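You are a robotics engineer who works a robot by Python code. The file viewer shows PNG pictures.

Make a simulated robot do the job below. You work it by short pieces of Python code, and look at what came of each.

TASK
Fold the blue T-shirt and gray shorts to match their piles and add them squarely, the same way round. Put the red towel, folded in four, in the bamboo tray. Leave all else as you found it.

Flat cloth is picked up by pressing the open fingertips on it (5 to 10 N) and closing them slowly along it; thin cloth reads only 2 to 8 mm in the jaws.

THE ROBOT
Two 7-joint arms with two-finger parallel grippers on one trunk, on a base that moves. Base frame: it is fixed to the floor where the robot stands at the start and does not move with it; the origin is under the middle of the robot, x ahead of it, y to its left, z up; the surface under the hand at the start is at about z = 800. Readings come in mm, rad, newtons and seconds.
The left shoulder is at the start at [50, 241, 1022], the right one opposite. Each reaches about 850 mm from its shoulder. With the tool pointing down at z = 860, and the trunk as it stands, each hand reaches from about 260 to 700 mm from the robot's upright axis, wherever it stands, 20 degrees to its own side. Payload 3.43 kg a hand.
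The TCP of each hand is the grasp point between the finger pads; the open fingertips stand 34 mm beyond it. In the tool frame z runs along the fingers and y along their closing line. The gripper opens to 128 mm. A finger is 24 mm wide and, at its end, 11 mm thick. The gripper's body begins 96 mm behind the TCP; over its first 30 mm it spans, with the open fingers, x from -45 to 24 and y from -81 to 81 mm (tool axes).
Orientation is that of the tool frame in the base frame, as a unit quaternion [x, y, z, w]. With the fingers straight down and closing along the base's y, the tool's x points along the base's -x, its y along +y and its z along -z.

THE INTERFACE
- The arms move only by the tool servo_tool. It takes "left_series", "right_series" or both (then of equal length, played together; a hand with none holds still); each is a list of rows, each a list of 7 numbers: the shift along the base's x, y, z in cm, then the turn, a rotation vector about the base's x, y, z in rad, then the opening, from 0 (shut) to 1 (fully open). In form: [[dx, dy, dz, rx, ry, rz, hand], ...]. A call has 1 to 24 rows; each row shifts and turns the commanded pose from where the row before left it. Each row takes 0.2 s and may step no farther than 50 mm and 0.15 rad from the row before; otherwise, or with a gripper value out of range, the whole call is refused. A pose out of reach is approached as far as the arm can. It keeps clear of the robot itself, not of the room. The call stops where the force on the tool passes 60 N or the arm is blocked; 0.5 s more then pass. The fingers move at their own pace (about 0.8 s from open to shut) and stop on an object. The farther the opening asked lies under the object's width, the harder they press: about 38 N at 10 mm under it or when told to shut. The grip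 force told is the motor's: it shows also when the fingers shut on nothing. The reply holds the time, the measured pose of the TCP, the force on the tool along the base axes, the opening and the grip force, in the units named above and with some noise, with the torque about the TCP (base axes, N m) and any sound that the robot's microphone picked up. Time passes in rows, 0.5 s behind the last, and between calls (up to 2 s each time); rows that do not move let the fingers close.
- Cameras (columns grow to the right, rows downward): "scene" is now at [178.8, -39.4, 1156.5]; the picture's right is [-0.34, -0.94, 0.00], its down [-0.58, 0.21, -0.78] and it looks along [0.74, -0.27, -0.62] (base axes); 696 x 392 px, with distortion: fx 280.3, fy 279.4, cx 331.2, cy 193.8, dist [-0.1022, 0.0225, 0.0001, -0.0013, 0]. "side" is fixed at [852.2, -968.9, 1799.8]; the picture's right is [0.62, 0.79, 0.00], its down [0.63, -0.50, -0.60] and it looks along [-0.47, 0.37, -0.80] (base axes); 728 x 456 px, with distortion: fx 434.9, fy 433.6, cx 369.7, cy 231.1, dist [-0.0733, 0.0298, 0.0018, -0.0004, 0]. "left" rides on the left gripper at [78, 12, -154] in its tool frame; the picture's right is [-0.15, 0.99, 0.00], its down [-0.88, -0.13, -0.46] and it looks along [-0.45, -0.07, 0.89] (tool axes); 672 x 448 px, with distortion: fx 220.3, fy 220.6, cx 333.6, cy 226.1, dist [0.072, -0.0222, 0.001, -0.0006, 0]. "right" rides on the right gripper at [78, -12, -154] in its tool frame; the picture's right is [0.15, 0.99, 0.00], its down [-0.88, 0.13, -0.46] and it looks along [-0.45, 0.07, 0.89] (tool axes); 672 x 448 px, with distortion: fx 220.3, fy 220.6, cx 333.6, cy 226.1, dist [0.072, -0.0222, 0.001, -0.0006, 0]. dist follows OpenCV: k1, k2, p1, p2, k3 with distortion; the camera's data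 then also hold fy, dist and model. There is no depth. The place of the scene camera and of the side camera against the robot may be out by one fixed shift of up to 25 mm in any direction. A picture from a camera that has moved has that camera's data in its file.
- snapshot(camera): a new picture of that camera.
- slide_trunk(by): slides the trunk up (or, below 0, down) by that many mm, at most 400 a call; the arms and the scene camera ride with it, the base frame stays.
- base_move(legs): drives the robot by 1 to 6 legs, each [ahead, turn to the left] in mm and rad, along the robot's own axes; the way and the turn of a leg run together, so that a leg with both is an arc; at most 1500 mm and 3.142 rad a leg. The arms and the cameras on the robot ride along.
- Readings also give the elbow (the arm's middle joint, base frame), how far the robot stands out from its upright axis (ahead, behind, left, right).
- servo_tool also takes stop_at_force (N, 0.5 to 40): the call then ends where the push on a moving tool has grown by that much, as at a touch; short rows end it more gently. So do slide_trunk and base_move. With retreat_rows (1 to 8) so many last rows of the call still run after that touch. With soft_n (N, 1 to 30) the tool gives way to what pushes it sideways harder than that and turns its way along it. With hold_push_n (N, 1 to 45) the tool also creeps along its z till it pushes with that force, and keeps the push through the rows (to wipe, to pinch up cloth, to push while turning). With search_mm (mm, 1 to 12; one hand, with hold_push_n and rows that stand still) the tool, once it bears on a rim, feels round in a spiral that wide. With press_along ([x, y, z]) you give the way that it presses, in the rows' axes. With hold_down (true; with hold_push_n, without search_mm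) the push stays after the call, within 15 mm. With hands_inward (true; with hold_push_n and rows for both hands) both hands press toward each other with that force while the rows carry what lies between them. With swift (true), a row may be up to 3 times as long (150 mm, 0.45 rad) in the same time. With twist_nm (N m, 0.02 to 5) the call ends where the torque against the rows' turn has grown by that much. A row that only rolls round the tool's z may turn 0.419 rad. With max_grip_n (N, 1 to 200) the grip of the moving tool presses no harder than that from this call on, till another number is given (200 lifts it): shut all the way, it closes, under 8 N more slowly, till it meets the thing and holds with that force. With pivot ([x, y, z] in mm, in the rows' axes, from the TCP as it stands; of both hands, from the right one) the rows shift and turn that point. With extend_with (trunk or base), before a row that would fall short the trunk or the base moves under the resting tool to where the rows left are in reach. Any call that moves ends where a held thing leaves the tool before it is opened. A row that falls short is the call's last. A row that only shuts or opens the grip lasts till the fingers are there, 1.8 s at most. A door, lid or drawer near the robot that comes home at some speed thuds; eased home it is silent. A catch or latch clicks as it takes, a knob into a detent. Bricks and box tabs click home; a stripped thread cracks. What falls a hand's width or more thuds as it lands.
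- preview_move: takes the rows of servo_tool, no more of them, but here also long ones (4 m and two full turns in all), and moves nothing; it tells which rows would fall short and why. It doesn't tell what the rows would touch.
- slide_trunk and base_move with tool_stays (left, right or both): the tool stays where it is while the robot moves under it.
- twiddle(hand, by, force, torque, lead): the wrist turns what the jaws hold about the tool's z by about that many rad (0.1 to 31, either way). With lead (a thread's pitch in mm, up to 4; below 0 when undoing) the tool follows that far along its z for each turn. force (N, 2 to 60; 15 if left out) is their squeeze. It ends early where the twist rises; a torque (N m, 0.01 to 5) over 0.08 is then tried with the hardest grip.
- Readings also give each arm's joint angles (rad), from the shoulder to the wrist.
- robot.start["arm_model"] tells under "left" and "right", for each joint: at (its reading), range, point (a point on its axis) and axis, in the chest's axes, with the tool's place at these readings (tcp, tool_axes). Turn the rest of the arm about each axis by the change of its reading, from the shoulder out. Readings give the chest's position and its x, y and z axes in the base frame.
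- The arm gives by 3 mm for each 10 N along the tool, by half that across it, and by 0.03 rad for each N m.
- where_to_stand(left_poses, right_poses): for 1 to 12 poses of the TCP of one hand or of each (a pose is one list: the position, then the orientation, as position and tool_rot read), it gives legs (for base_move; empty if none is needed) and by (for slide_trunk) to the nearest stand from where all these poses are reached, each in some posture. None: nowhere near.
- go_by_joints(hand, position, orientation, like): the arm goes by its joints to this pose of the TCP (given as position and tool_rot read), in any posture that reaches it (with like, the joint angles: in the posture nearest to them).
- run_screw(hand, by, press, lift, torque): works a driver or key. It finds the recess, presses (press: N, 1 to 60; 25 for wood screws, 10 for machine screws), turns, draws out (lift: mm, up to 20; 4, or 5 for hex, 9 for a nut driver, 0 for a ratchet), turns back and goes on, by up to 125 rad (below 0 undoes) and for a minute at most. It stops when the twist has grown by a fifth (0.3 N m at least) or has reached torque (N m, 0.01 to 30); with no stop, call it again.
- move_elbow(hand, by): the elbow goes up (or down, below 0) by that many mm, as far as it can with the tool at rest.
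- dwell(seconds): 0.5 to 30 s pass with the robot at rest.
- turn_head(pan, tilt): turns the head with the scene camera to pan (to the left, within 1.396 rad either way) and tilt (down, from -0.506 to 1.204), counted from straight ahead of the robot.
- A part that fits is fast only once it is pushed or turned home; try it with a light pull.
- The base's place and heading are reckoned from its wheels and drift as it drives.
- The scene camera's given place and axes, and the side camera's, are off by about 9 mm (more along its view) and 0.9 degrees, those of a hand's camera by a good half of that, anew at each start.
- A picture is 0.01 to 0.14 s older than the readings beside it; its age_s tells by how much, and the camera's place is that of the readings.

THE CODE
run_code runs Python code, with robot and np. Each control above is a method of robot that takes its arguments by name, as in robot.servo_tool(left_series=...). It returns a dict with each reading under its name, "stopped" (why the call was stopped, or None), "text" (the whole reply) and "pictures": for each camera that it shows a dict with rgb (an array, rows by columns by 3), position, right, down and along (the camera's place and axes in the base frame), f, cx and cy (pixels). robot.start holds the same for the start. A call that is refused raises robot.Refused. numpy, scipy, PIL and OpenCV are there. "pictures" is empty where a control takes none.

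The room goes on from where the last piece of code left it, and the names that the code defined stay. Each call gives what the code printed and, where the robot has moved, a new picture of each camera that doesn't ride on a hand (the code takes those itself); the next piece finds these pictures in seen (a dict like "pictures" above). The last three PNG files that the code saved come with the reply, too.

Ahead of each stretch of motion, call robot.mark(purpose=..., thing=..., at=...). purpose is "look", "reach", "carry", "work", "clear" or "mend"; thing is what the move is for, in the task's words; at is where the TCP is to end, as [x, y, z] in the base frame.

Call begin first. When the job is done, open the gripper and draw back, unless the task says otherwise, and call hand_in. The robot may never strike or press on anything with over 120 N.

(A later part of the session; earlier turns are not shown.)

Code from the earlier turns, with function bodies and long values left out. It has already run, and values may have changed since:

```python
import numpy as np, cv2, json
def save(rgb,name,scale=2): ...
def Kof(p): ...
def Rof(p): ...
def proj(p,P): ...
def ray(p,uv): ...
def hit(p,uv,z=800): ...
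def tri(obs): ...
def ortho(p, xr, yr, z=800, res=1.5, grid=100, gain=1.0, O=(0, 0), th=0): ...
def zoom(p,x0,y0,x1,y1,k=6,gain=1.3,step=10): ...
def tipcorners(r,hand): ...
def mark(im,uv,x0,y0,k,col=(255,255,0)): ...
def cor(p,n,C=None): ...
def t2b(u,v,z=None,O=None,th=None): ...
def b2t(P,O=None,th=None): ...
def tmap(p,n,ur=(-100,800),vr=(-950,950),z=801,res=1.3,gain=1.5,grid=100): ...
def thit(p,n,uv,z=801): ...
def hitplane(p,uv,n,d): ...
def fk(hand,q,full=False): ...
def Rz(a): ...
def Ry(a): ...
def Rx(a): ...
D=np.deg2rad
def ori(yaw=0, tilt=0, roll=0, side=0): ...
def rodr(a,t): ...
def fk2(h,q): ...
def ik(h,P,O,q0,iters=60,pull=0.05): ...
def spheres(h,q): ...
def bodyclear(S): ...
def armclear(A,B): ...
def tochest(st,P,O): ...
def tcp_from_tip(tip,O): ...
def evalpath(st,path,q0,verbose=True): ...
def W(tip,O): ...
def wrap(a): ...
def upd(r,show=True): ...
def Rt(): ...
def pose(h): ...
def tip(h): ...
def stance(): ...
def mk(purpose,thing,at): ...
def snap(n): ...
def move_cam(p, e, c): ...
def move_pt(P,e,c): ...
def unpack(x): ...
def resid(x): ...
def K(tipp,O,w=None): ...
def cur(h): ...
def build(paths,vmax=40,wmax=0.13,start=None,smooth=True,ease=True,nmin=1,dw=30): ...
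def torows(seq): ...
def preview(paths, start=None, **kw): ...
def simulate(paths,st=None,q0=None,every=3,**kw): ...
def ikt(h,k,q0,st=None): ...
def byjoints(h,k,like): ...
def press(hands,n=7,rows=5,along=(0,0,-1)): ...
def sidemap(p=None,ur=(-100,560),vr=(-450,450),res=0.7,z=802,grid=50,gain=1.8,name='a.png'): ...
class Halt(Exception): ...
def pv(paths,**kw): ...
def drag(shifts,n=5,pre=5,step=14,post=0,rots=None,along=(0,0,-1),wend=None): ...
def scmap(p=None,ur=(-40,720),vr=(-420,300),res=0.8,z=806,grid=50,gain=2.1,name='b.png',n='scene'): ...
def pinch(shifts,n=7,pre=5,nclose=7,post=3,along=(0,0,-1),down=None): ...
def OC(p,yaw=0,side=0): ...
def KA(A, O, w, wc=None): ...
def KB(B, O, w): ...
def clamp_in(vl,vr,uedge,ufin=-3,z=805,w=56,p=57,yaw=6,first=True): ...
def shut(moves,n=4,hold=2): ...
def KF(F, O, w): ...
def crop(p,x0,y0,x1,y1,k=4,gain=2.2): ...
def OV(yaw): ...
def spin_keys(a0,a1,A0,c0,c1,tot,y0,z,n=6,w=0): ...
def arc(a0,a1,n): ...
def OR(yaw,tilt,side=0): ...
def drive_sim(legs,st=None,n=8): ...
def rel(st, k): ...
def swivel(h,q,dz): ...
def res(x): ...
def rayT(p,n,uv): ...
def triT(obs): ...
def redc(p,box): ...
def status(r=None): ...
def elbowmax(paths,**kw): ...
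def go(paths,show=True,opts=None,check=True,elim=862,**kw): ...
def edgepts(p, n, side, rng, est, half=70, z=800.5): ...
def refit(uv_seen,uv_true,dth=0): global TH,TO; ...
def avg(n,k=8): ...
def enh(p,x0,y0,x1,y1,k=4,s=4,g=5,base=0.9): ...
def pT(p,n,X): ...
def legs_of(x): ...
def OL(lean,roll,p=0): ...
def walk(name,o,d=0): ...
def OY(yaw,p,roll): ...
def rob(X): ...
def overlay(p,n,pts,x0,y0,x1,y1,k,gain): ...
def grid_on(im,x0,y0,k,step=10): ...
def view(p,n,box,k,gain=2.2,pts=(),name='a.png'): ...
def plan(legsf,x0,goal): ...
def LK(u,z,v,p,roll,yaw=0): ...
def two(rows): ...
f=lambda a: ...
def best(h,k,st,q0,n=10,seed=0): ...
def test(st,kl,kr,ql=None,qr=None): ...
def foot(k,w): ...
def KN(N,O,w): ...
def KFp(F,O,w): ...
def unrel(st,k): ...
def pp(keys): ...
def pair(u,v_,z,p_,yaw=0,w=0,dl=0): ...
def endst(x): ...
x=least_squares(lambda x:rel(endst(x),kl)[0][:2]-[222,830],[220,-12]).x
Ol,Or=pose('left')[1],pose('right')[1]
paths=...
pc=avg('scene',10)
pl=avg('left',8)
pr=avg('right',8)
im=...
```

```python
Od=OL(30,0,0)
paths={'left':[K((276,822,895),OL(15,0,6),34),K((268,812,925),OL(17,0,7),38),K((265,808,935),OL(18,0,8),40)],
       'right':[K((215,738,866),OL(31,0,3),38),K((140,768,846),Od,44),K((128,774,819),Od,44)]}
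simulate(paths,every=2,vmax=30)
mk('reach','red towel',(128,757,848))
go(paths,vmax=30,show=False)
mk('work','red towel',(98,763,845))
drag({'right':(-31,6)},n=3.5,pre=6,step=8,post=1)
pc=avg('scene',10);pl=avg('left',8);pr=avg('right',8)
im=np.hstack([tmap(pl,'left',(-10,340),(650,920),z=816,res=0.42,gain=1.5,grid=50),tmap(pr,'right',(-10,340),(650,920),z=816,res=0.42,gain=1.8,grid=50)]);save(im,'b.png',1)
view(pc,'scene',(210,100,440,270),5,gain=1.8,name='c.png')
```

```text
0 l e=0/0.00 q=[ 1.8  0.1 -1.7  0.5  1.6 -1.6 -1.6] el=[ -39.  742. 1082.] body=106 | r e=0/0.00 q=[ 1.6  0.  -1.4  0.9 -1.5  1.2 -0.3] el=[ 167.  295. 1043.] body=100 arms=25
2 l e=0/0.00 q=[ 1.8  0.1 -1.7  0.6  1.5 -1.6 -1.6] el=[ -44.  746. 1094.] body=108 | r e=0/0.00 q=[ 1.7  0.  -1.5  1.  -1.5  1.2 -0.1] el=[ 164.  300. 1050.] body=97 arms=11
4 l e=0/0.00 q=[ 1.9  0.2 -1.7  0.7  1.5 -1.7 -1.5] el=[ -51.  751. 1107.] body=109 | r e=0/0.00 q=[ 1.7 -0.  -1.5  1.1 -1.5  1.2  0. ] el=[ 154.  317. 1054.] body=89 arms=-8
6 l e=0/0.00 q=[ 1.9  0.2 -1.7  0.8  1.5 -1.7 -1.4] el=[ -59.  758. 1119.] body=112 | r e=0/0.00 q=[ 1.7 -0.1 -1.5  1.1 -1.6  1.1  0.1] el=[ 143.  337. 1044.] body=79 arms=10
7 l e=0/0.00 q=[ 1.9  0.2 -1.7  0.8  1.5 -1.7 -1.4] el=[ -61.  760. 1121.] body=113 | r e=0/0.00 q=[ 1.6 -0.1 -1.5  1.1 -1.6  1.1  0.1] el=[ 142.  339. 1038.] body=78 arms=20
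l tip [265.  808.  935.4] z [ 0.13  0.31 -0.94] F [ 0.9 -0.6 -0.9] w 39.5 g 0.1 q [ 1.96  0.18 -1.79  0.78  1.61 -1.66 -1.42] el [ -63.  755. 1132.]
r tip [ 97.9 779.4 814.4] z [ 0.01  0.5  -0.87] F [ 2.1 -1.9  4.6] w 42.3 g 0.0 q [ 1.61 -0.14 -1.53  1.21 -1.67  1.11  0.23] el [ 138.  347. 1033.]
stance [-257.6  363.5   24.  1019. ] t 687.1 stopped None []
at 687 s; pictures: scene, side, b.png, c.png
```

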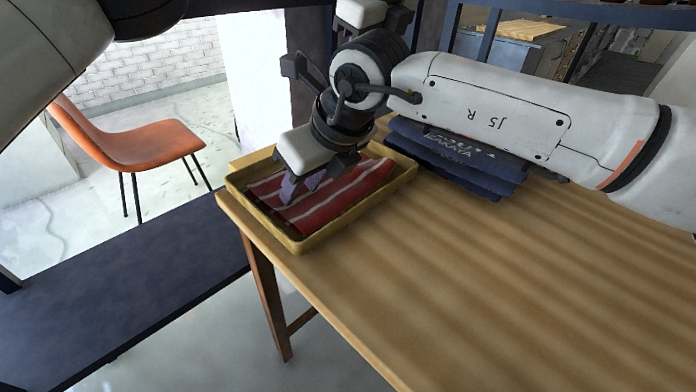

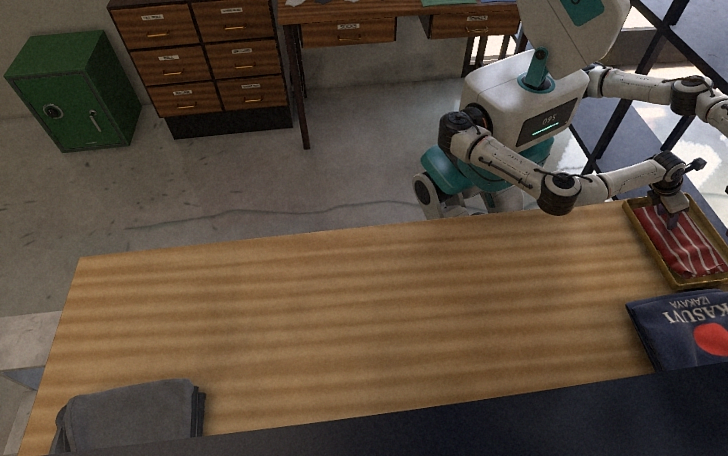

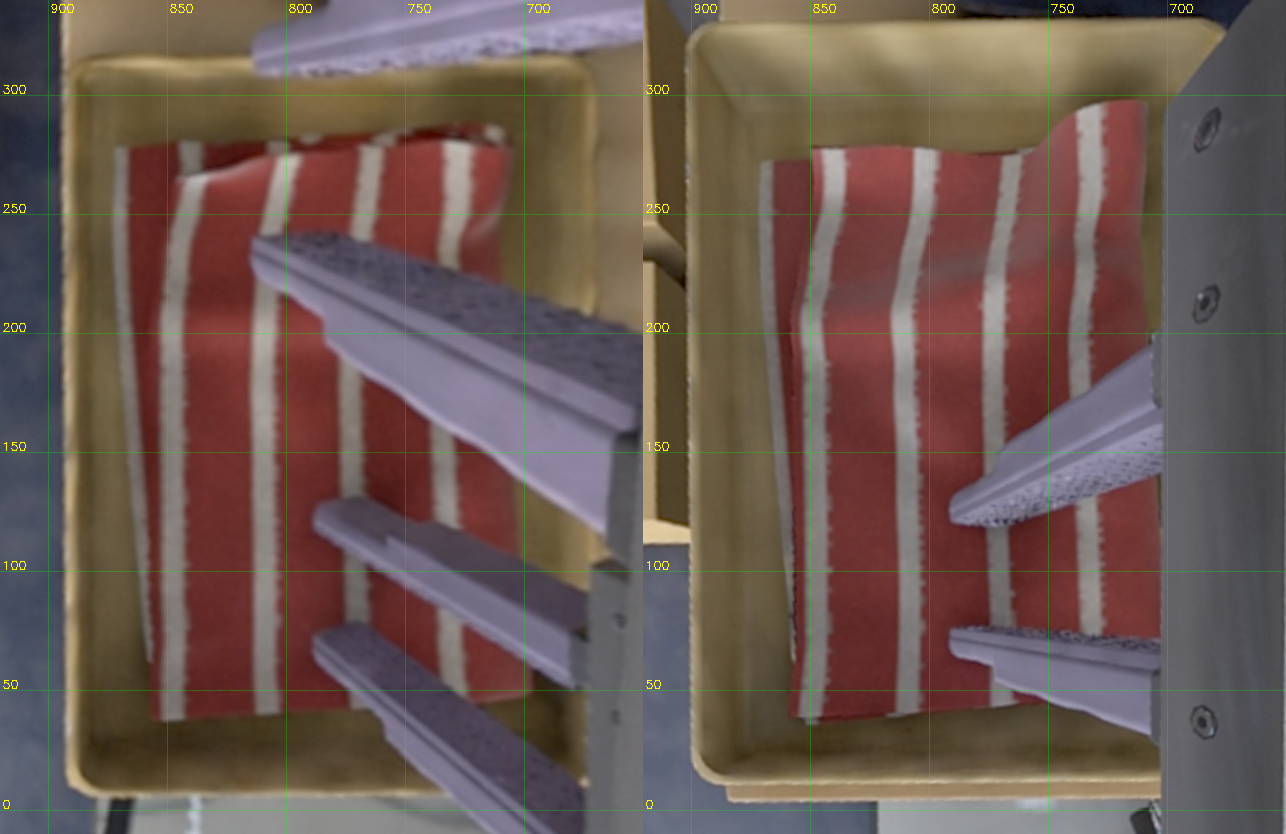

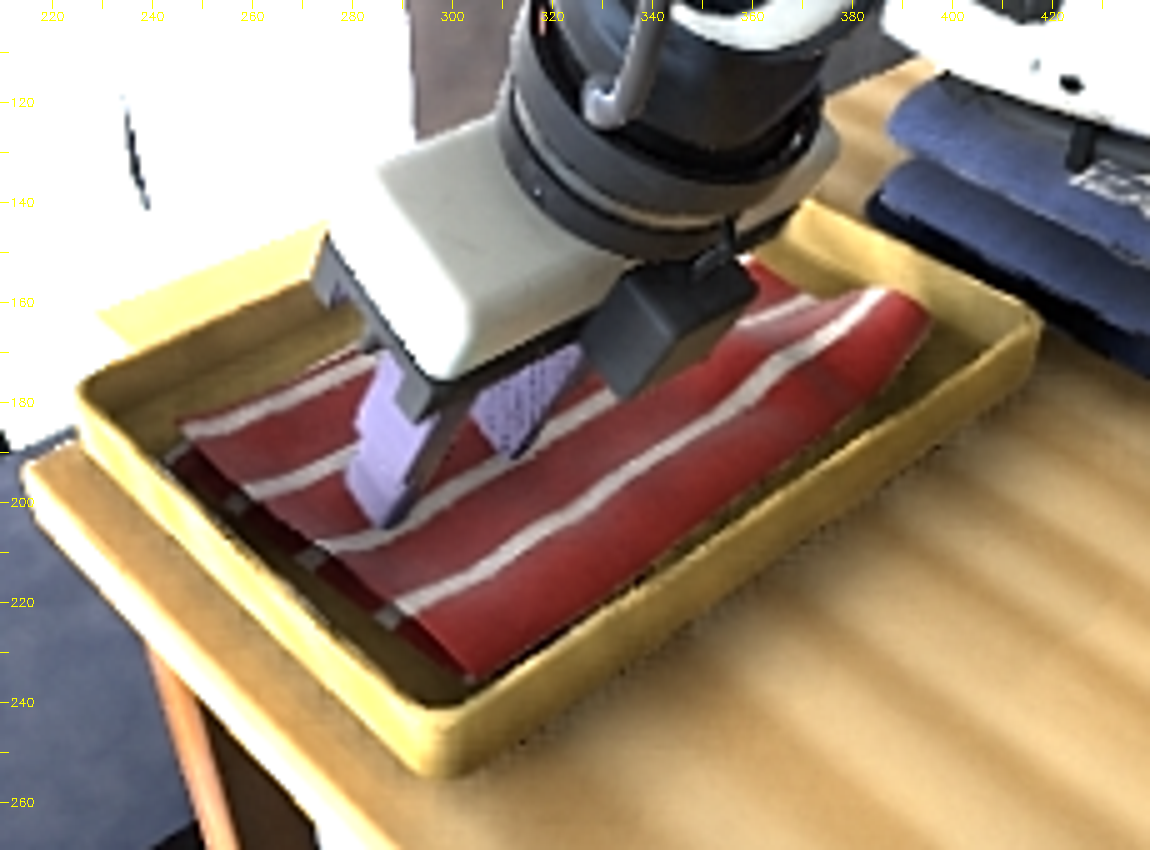

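```python
paths={'right':[K((98,772,845),Od,46),K((120,705,905),OL(28,0,4),50)]}
simulate(paths,every=2,vmax=30)
mk('clear','red towel',(118,690,935))
go(paths,vmax=30)
pc=avg('scene',16);pl=avg('left',12);pr=avg('right',12);ps=avg('side',16)
view(pr,'right',(230,30,520,240),4,gain=1.9,name='a.png')
view(ps,'side',(615,185,728,300),9,gain=1.9,name='b.png')
view(pc,'scene',(210,100,440,270),5,gain=1.8,name='c.png')
```

```text
0 l e=0/0.00 q=[ 2.   0.2 -1.8  0.8  1.6 -1.7 -1.4] el=[ -63.  755. 1131.] body=109 | r e=0/0.00 q=[ 1.6 -0.1 -1.5  1.2 -1.7  1.1  0.2] el=[ 137.  347. 1034.] body=75 arms=51
2 l e=0/0.00 q=[ 2.   0.2 -1.8  0.8  1.6 -1.7 -1.4] el=[ -63.  755. 1131.] body=109 | r e=0/0.00 q=[ 1.7 -0.1 -1.5  1.2 -1.6  1.2  0.2] el=[ 140.  339. 1055.] body=77 arms=35
4 l e=0/0.00 q=[ 2.   0.2 -1.8  0.8  1.6 -1.7 -1.4] el=[ -63.  755. 1131.] body=109 | r e=0/0.00 q=[ 1.8 -0.  -1.5  1.3 -1.6  1.2  0.3] el=[ 150.  314. 1082.] body=87 arms=3
6 l e=0/0.00 q=[ 2.   0.2 -1.8  0.8  1.6 -1.7 -1.4] el=[ -63.  755. 1131.] body=109 | r e=0/0.00 q=[ 1.8  0.1 -1.5  1.4 -1.5  1.3  0.3] el=[ 161.  287. 1096.] body=98 arms=7
rows 6
l tip [265.1 808.2 935.2] z [ 0.13  0.31 -0.94] F [-0.3 -0.9 -1. ] w 39.5 g 0.1 q [ 1.96  0.18 -1.79  0.78  1.61 -1.66 -1.42] el [ -63.  755. 1132.]
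r tip [118.1 704.9 903.4] z [ 0.06  0.47 -0.88] F [-0.2  0.6 -0.1] w 50.4 g 0.0 q [ 1.78  0.06 -1.43  1.45 -1.57  1.29  0.27] el [ 163.  290. 1086.]
stance [-257.6  363.5   24.  1019. ] t 689.0 stopped None []
at 689 s; pictures: scene, side, a.png, b.png, c.png
```

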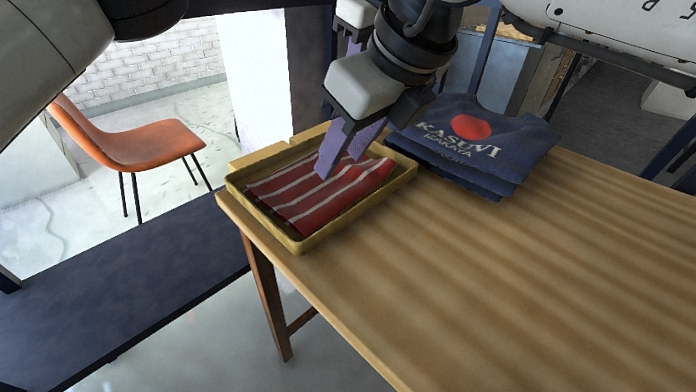

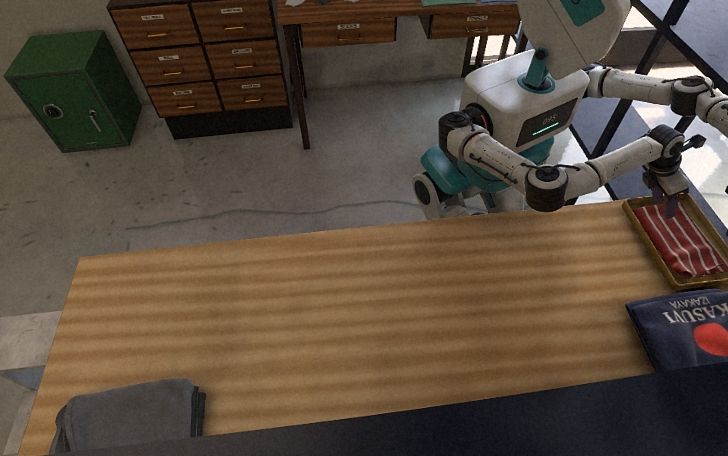

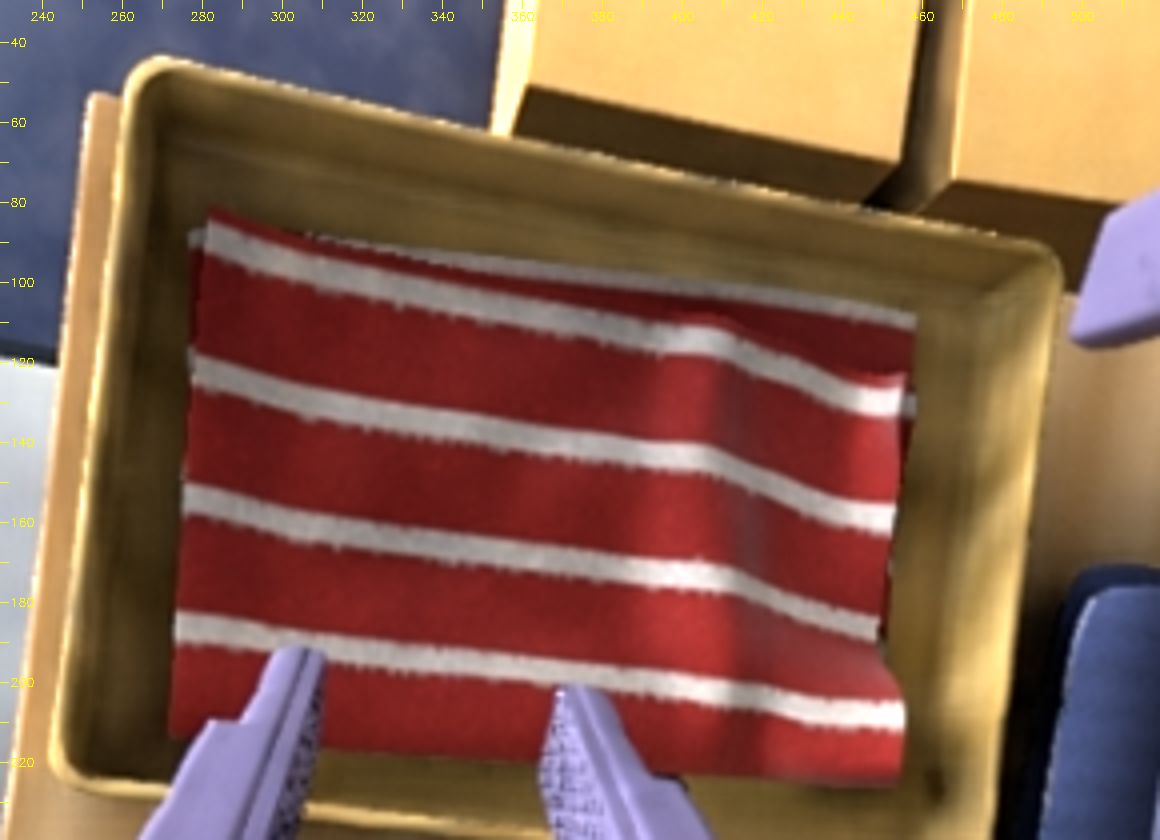

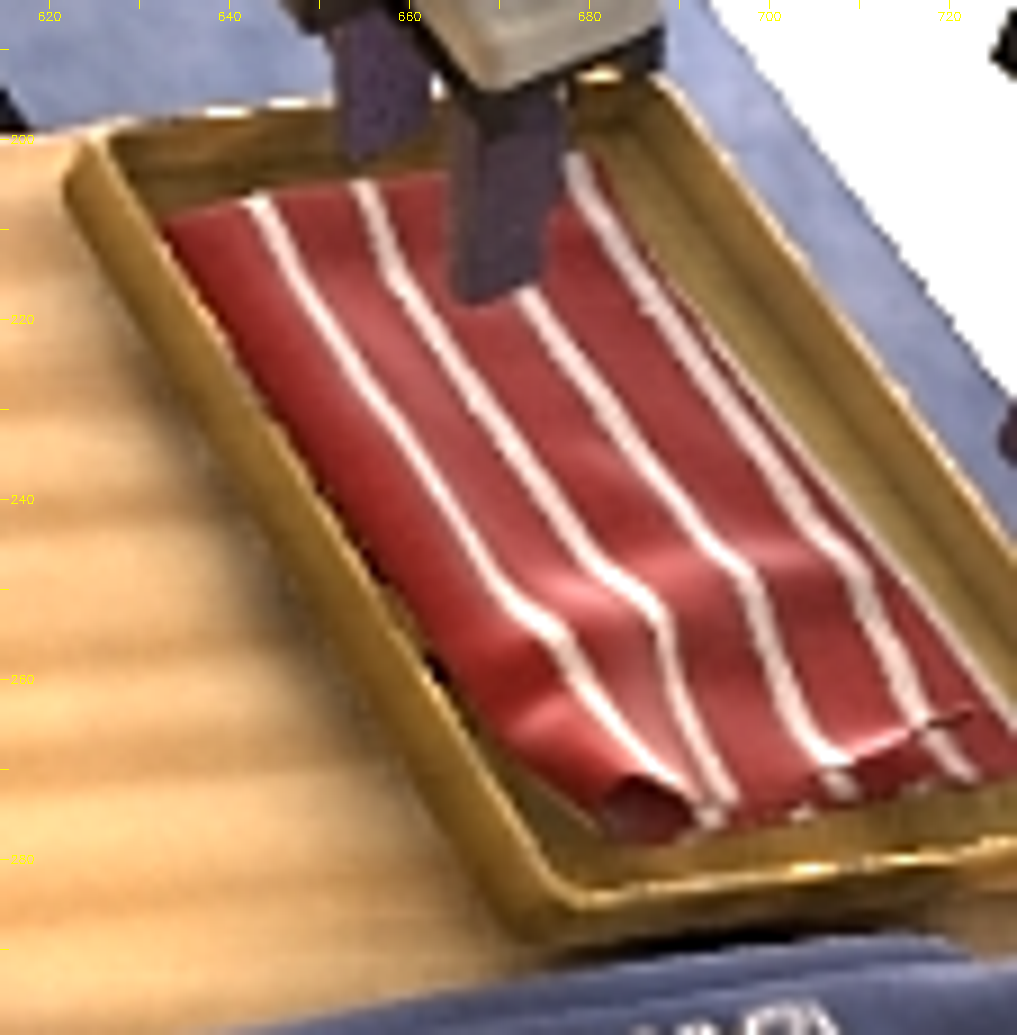

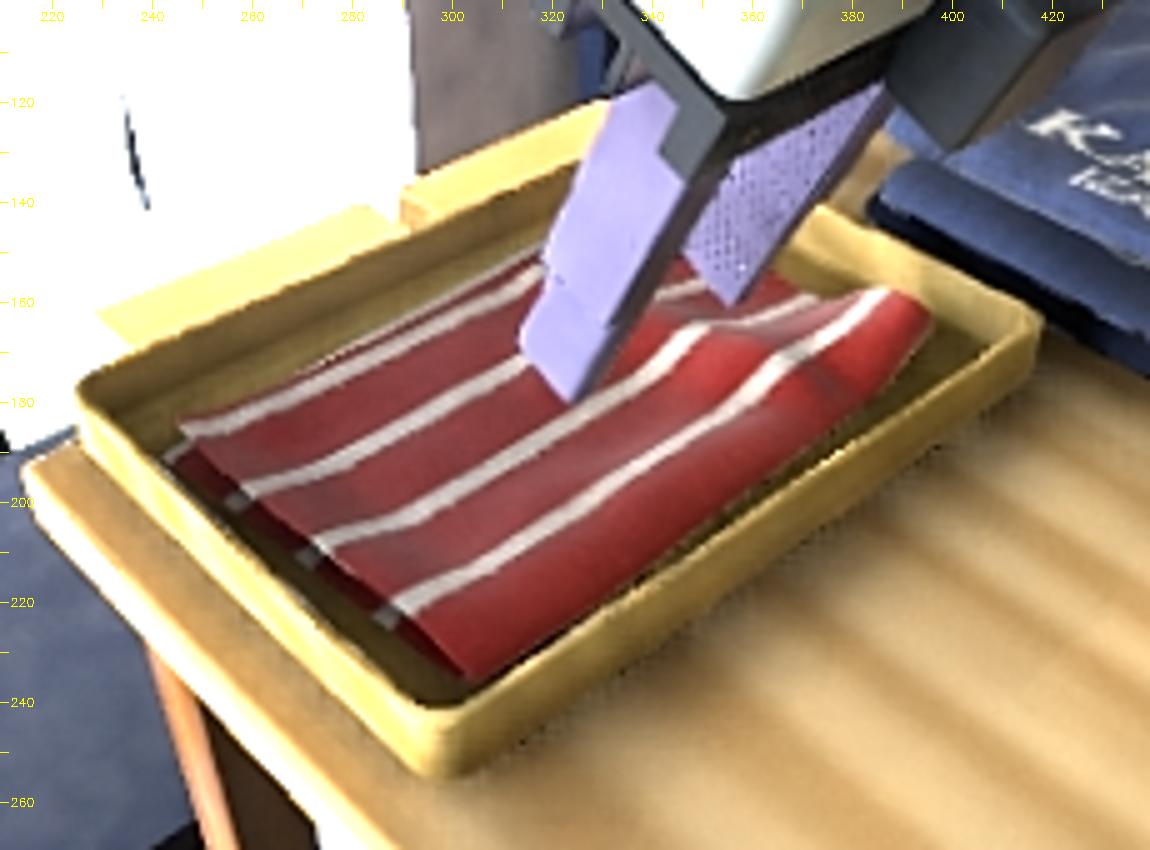

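```python
print('bulb end',triT([(pr,'right',(455,209)),(pc,'scene',(386,158))]),triT([(pr,'right',(455,209)),(ps,'side',(689.5,271.5))]))
print('hump S1',triT([(pr,'right',(407,144)),(ps,'side',(697,248.5))]),'S2',triT([(pr,'right',(411,174)),(ps,'side',(687,252))]))
print('far top corner',triT([(pr,'right',(455,130)),(ps,'side',(716,264.5))]))
print('near S3',triT([(pr,'right',(274,186)),(pc,'scene',(289,222))]),'near S0',triT([(pr,'right',(281,88)),(pc,'scene',(247,186))]))
print('bottom far-left',thit(pr,'right',[(458,109)],806).round())
```

```text
bulb end (array([283.4, 735.2, 823.4]), [0.9, 0.9]) (array([280.4, 732.7, 827.2]), [1.5, 1.5])
hump S1 (array([208.4, 809.4, 816.2]), [2.9, 2.9]) S2 (array([217.8, 770.2, 819.8]), [2.9, 2.9])
far top corner (array([266.4, 832. , 821. ]), [6.4, 6.4])
near S3 (array([ 44.8, 731.8, 810.9]), [0.4, 0.4]) near S0 (array([ 40. , 851.8, 813.4]), [0.8, 0.8])
bottom far-left [[280. 876. 806.]]
at 689 s; pictures: none, as the robot has not moved
```

```python
paths={'left':[K((245,770,975),OL(16,0,12),90)],'right':[K((140,520,970),Rz(D(10))@OL(14,0,8),90)]}
simulate(paths,every=3,vmax=40);print(elbowmax(paths))
mk('clear','red towel',(10,560,1005))
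go(paths,vmax=40,show=False)
upd(robot.base_move(legs=[[-240,D(-6)]]))
pc=avg('scene',12);ps=avg('side',12)
save(np.clip(pc['rgb']*1.6,0,255),'a.png',2);save(np.clip(ps['rgb']*1.5,0,255),'b.png',2)
```

```text
0 l e=0/0.00 q=[ 2.   0.2 -1.8  0.8  1.6 -1.7 -1.4] el=[ -63.  755. 1130.] body=110 | r e=0/0.00 q=[ 1.8  0.1 -1.4  1.4 -1.6  1.3  0.3] el=[ 162.  289. 1088.] body=98 arms=7
3 l e=0/0.00 q=[ 2.   0.2 -1.7  0.9  1.6 -1.7 -1.3] el=[ -76.  768. 1141.] body=115 | r e=0/0.00 q=[ 1.9  0.3 -1.4  1.6 -1.4  1.4  0.2] el=[ 173.  228. 1119.] body=120 arms=51
6 l e=0/0.00 q=[ 2.   0.3 -1.7  1.   1.6 -1.7 -1.3] el=[ -88.  776. 1153.] body=119 | r e=0/0.00 q=[ 2.   0.4 -1.4  1.7 -1.2  1.6  0. ] el=[ 169.  165. 1148.] body=134 arms=102
774.8886776965876
l tip [ 62.3 630.  976.3] z [ 0.23  0.26 -0.94] F [-0.7 -1.7  0. ] w 89.6 g 0.0 q [ 2.05  0.28 -1.72  1.04  1.63 -1.68 -1.26] el [-269.  671. 1155.]
r tip [-68.3 392.6 971.1] z [ 0.12  0.25 -0.96] F [-2.   0.3 -0.8] w 89.9 g 0.1 q [ 1.93  0.42 -1.31  1.74 -1.31  1.66  0.06] el [ -66.   45. 1127.]
stance [-474.6  279.2   18.1 1019. ] t 692.4 stopped None []
at 692 s; pictures: scene, side, a.png, b.png
```

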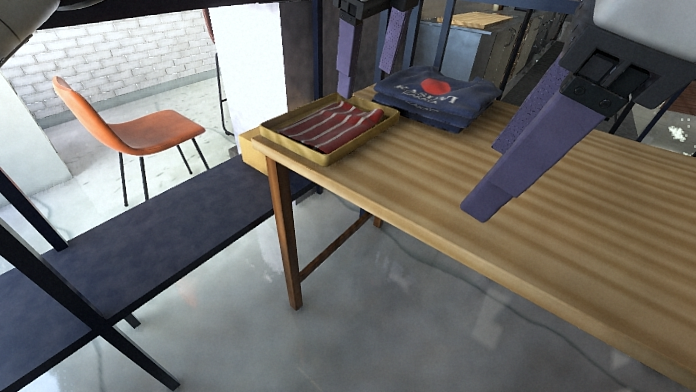

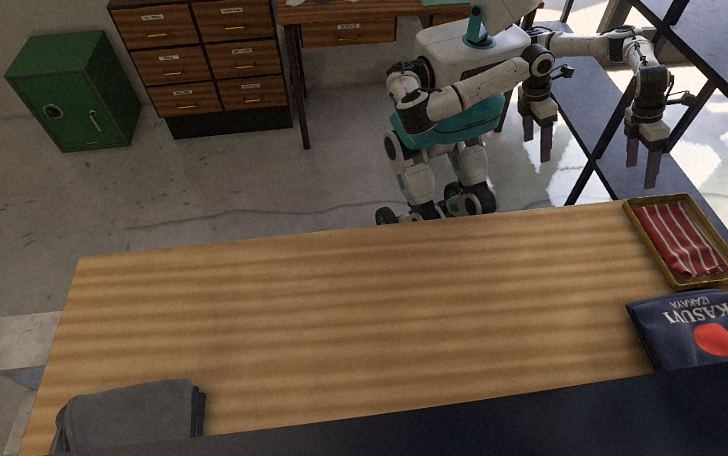

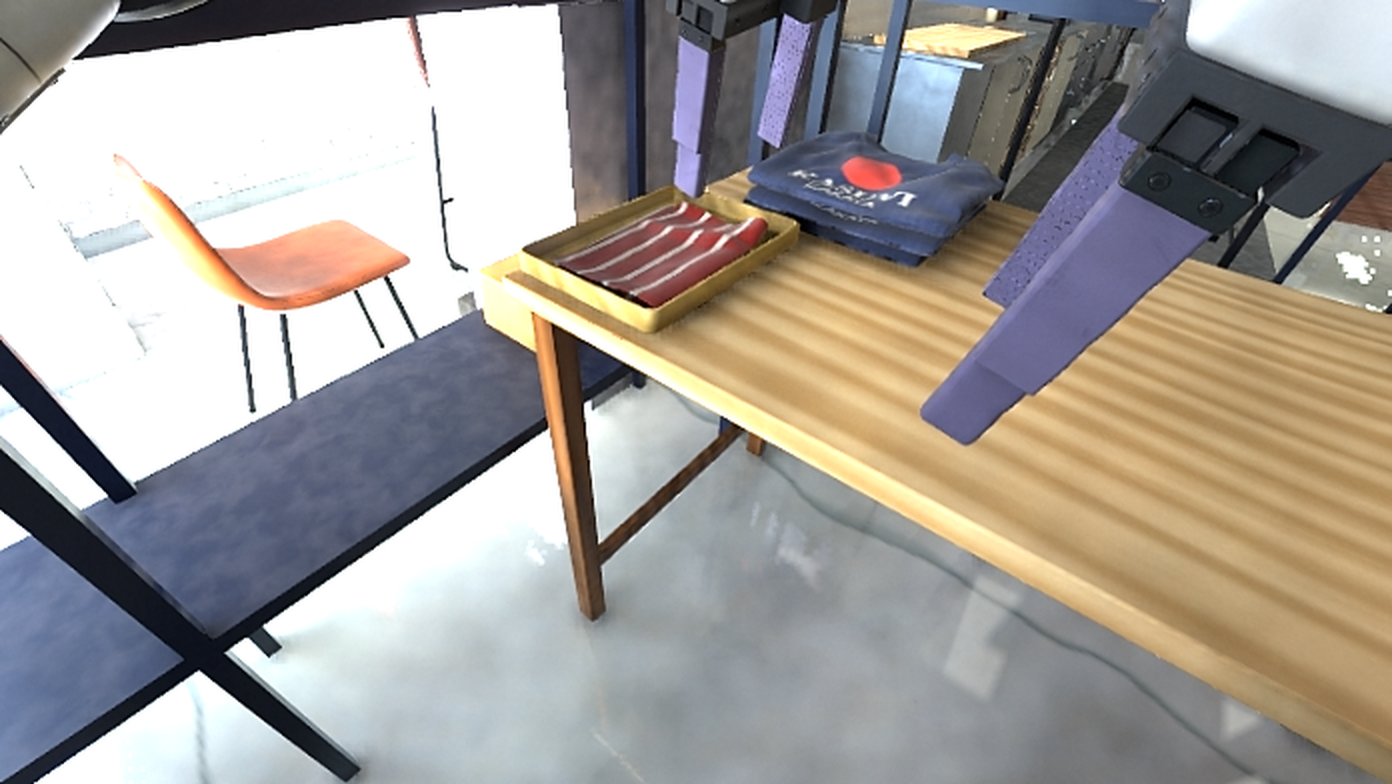

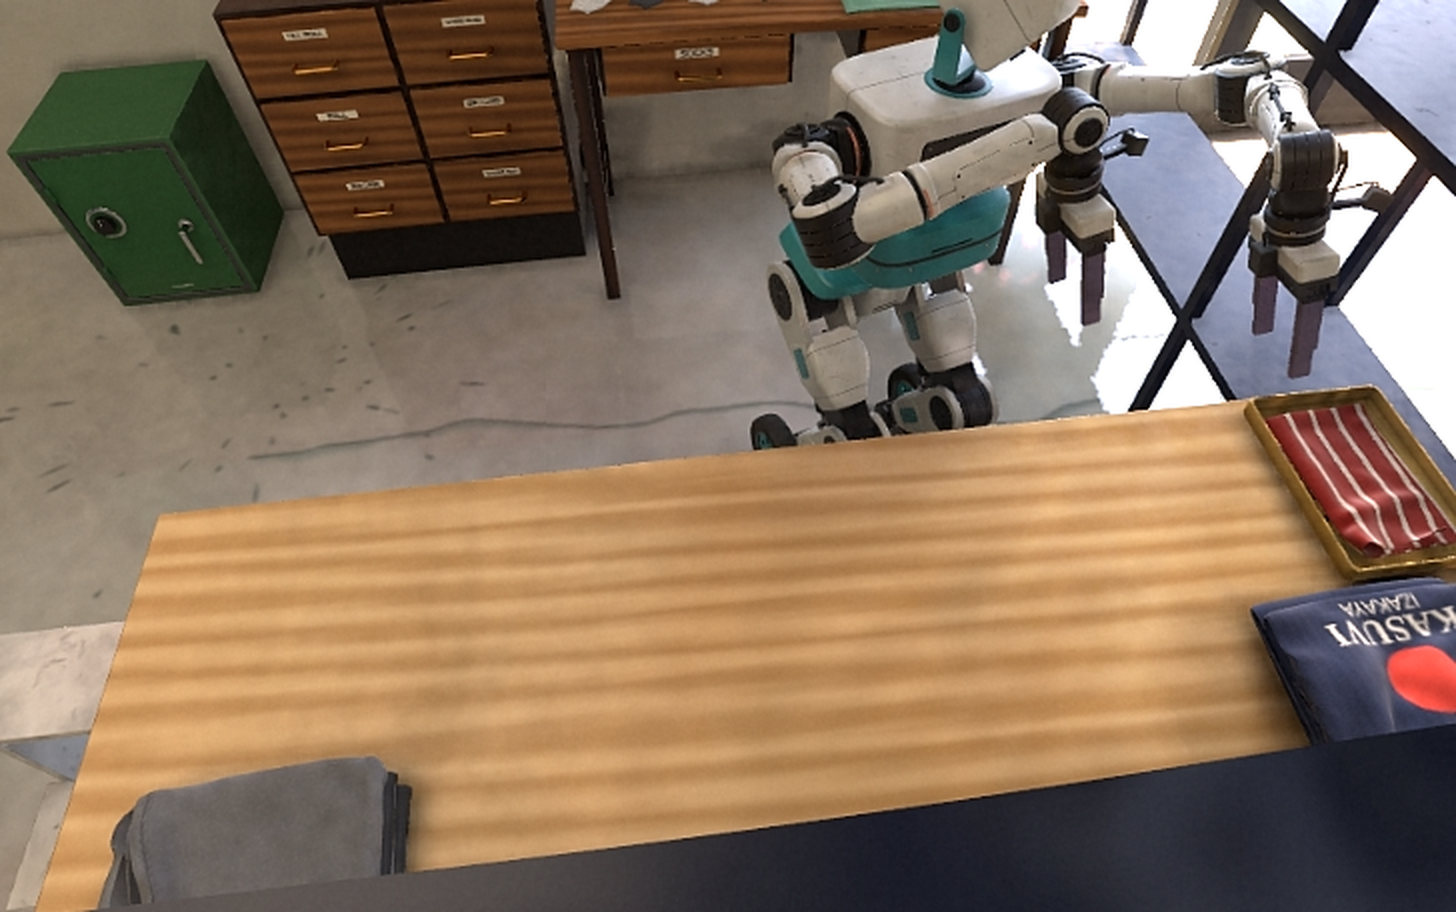

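```python
from PIL import Image
for c in ("scene","side"):
    r = robot.snapshot(camera=c)
    p = r["pictures"][c]
    im = Image.fromarray(p["rgb"])
    im = im.resize((im.width*2, im.height*2), Image.LANCZOS)
    im.save(f"final_{c}.png")
print(r["text"][:1500])
```

```text
taken
at 692 s; pictures: final_scene.png, final_side.png
```

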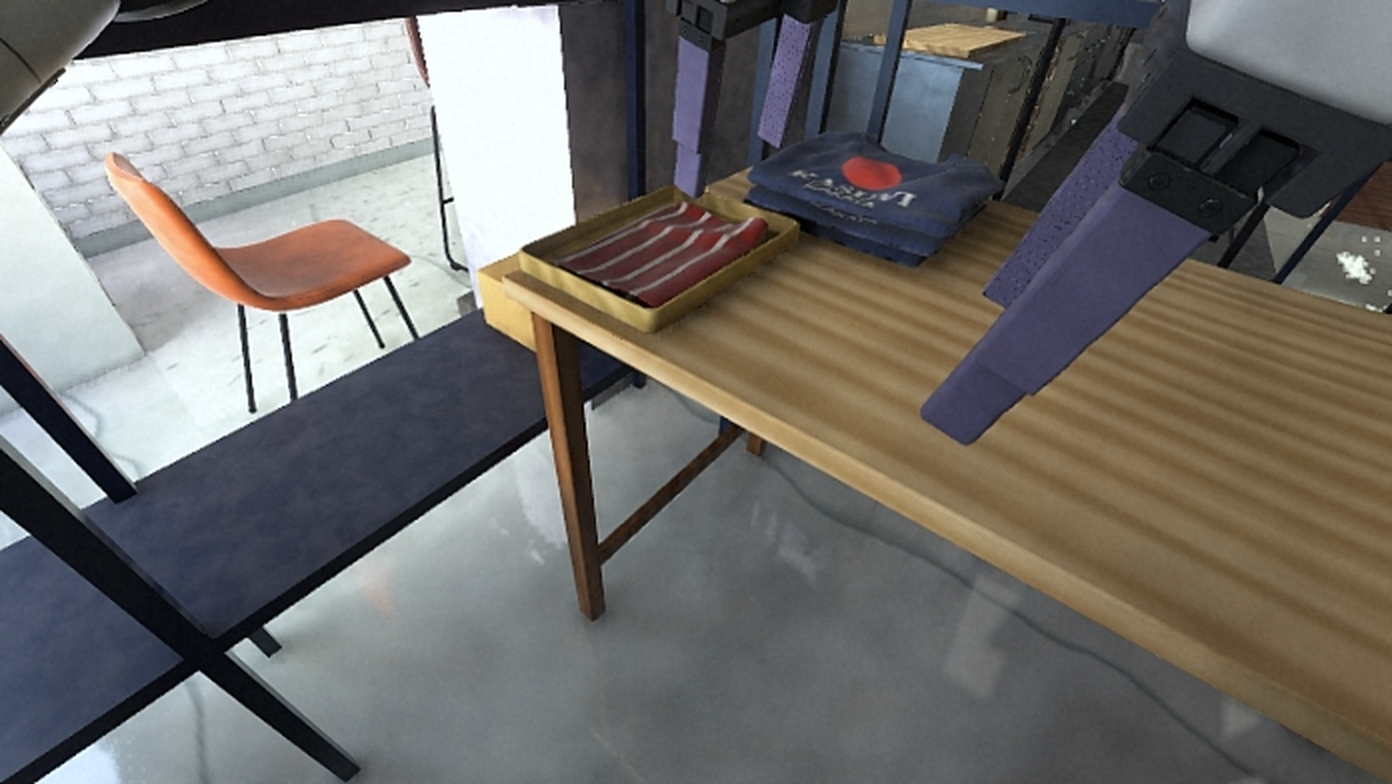

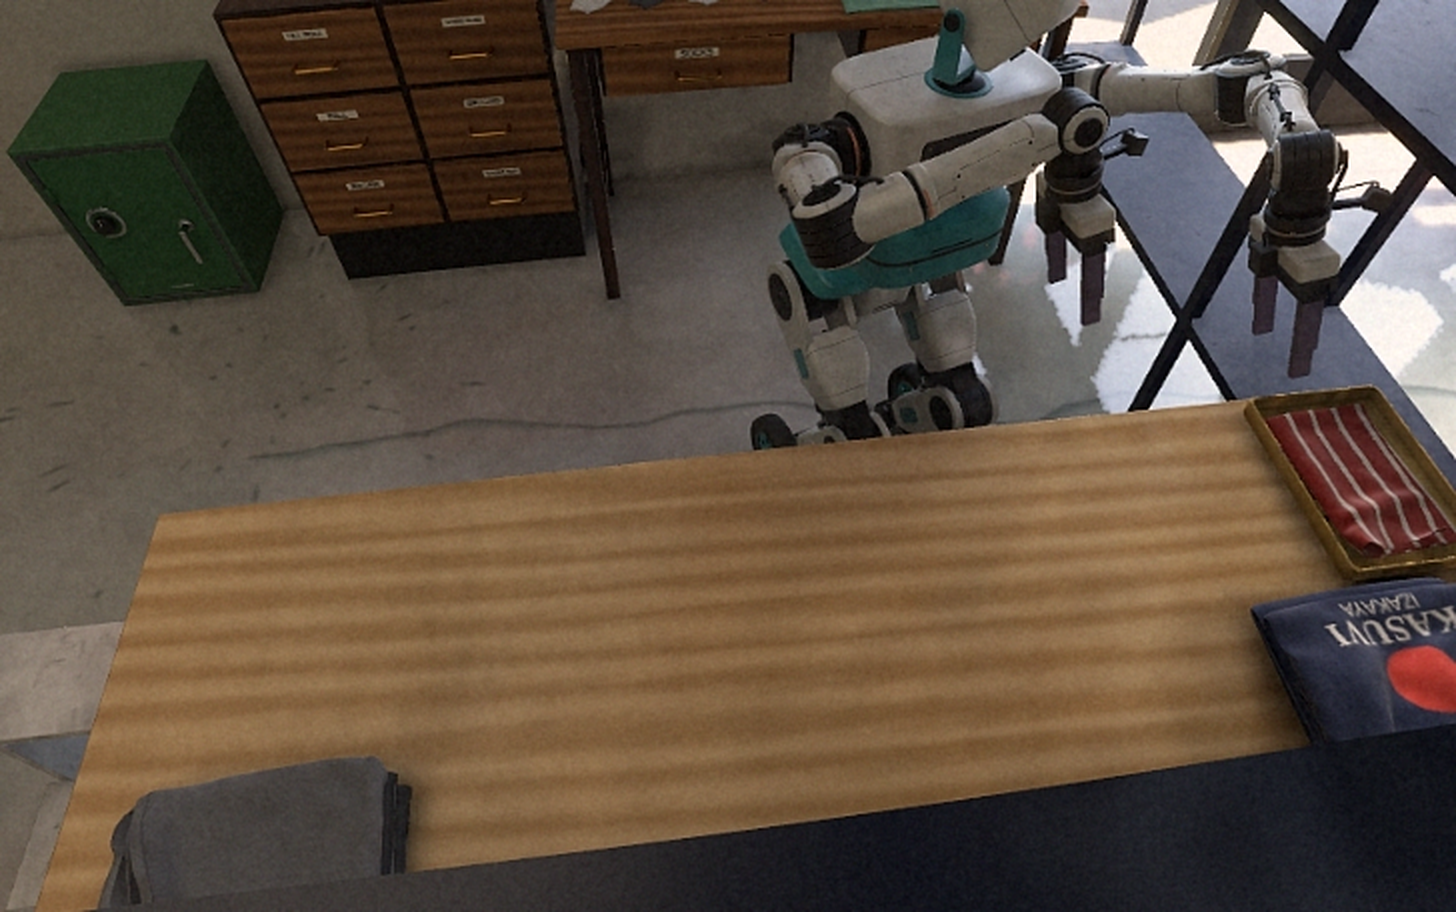

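Request:
hand_in()

```text
Handed in.
```

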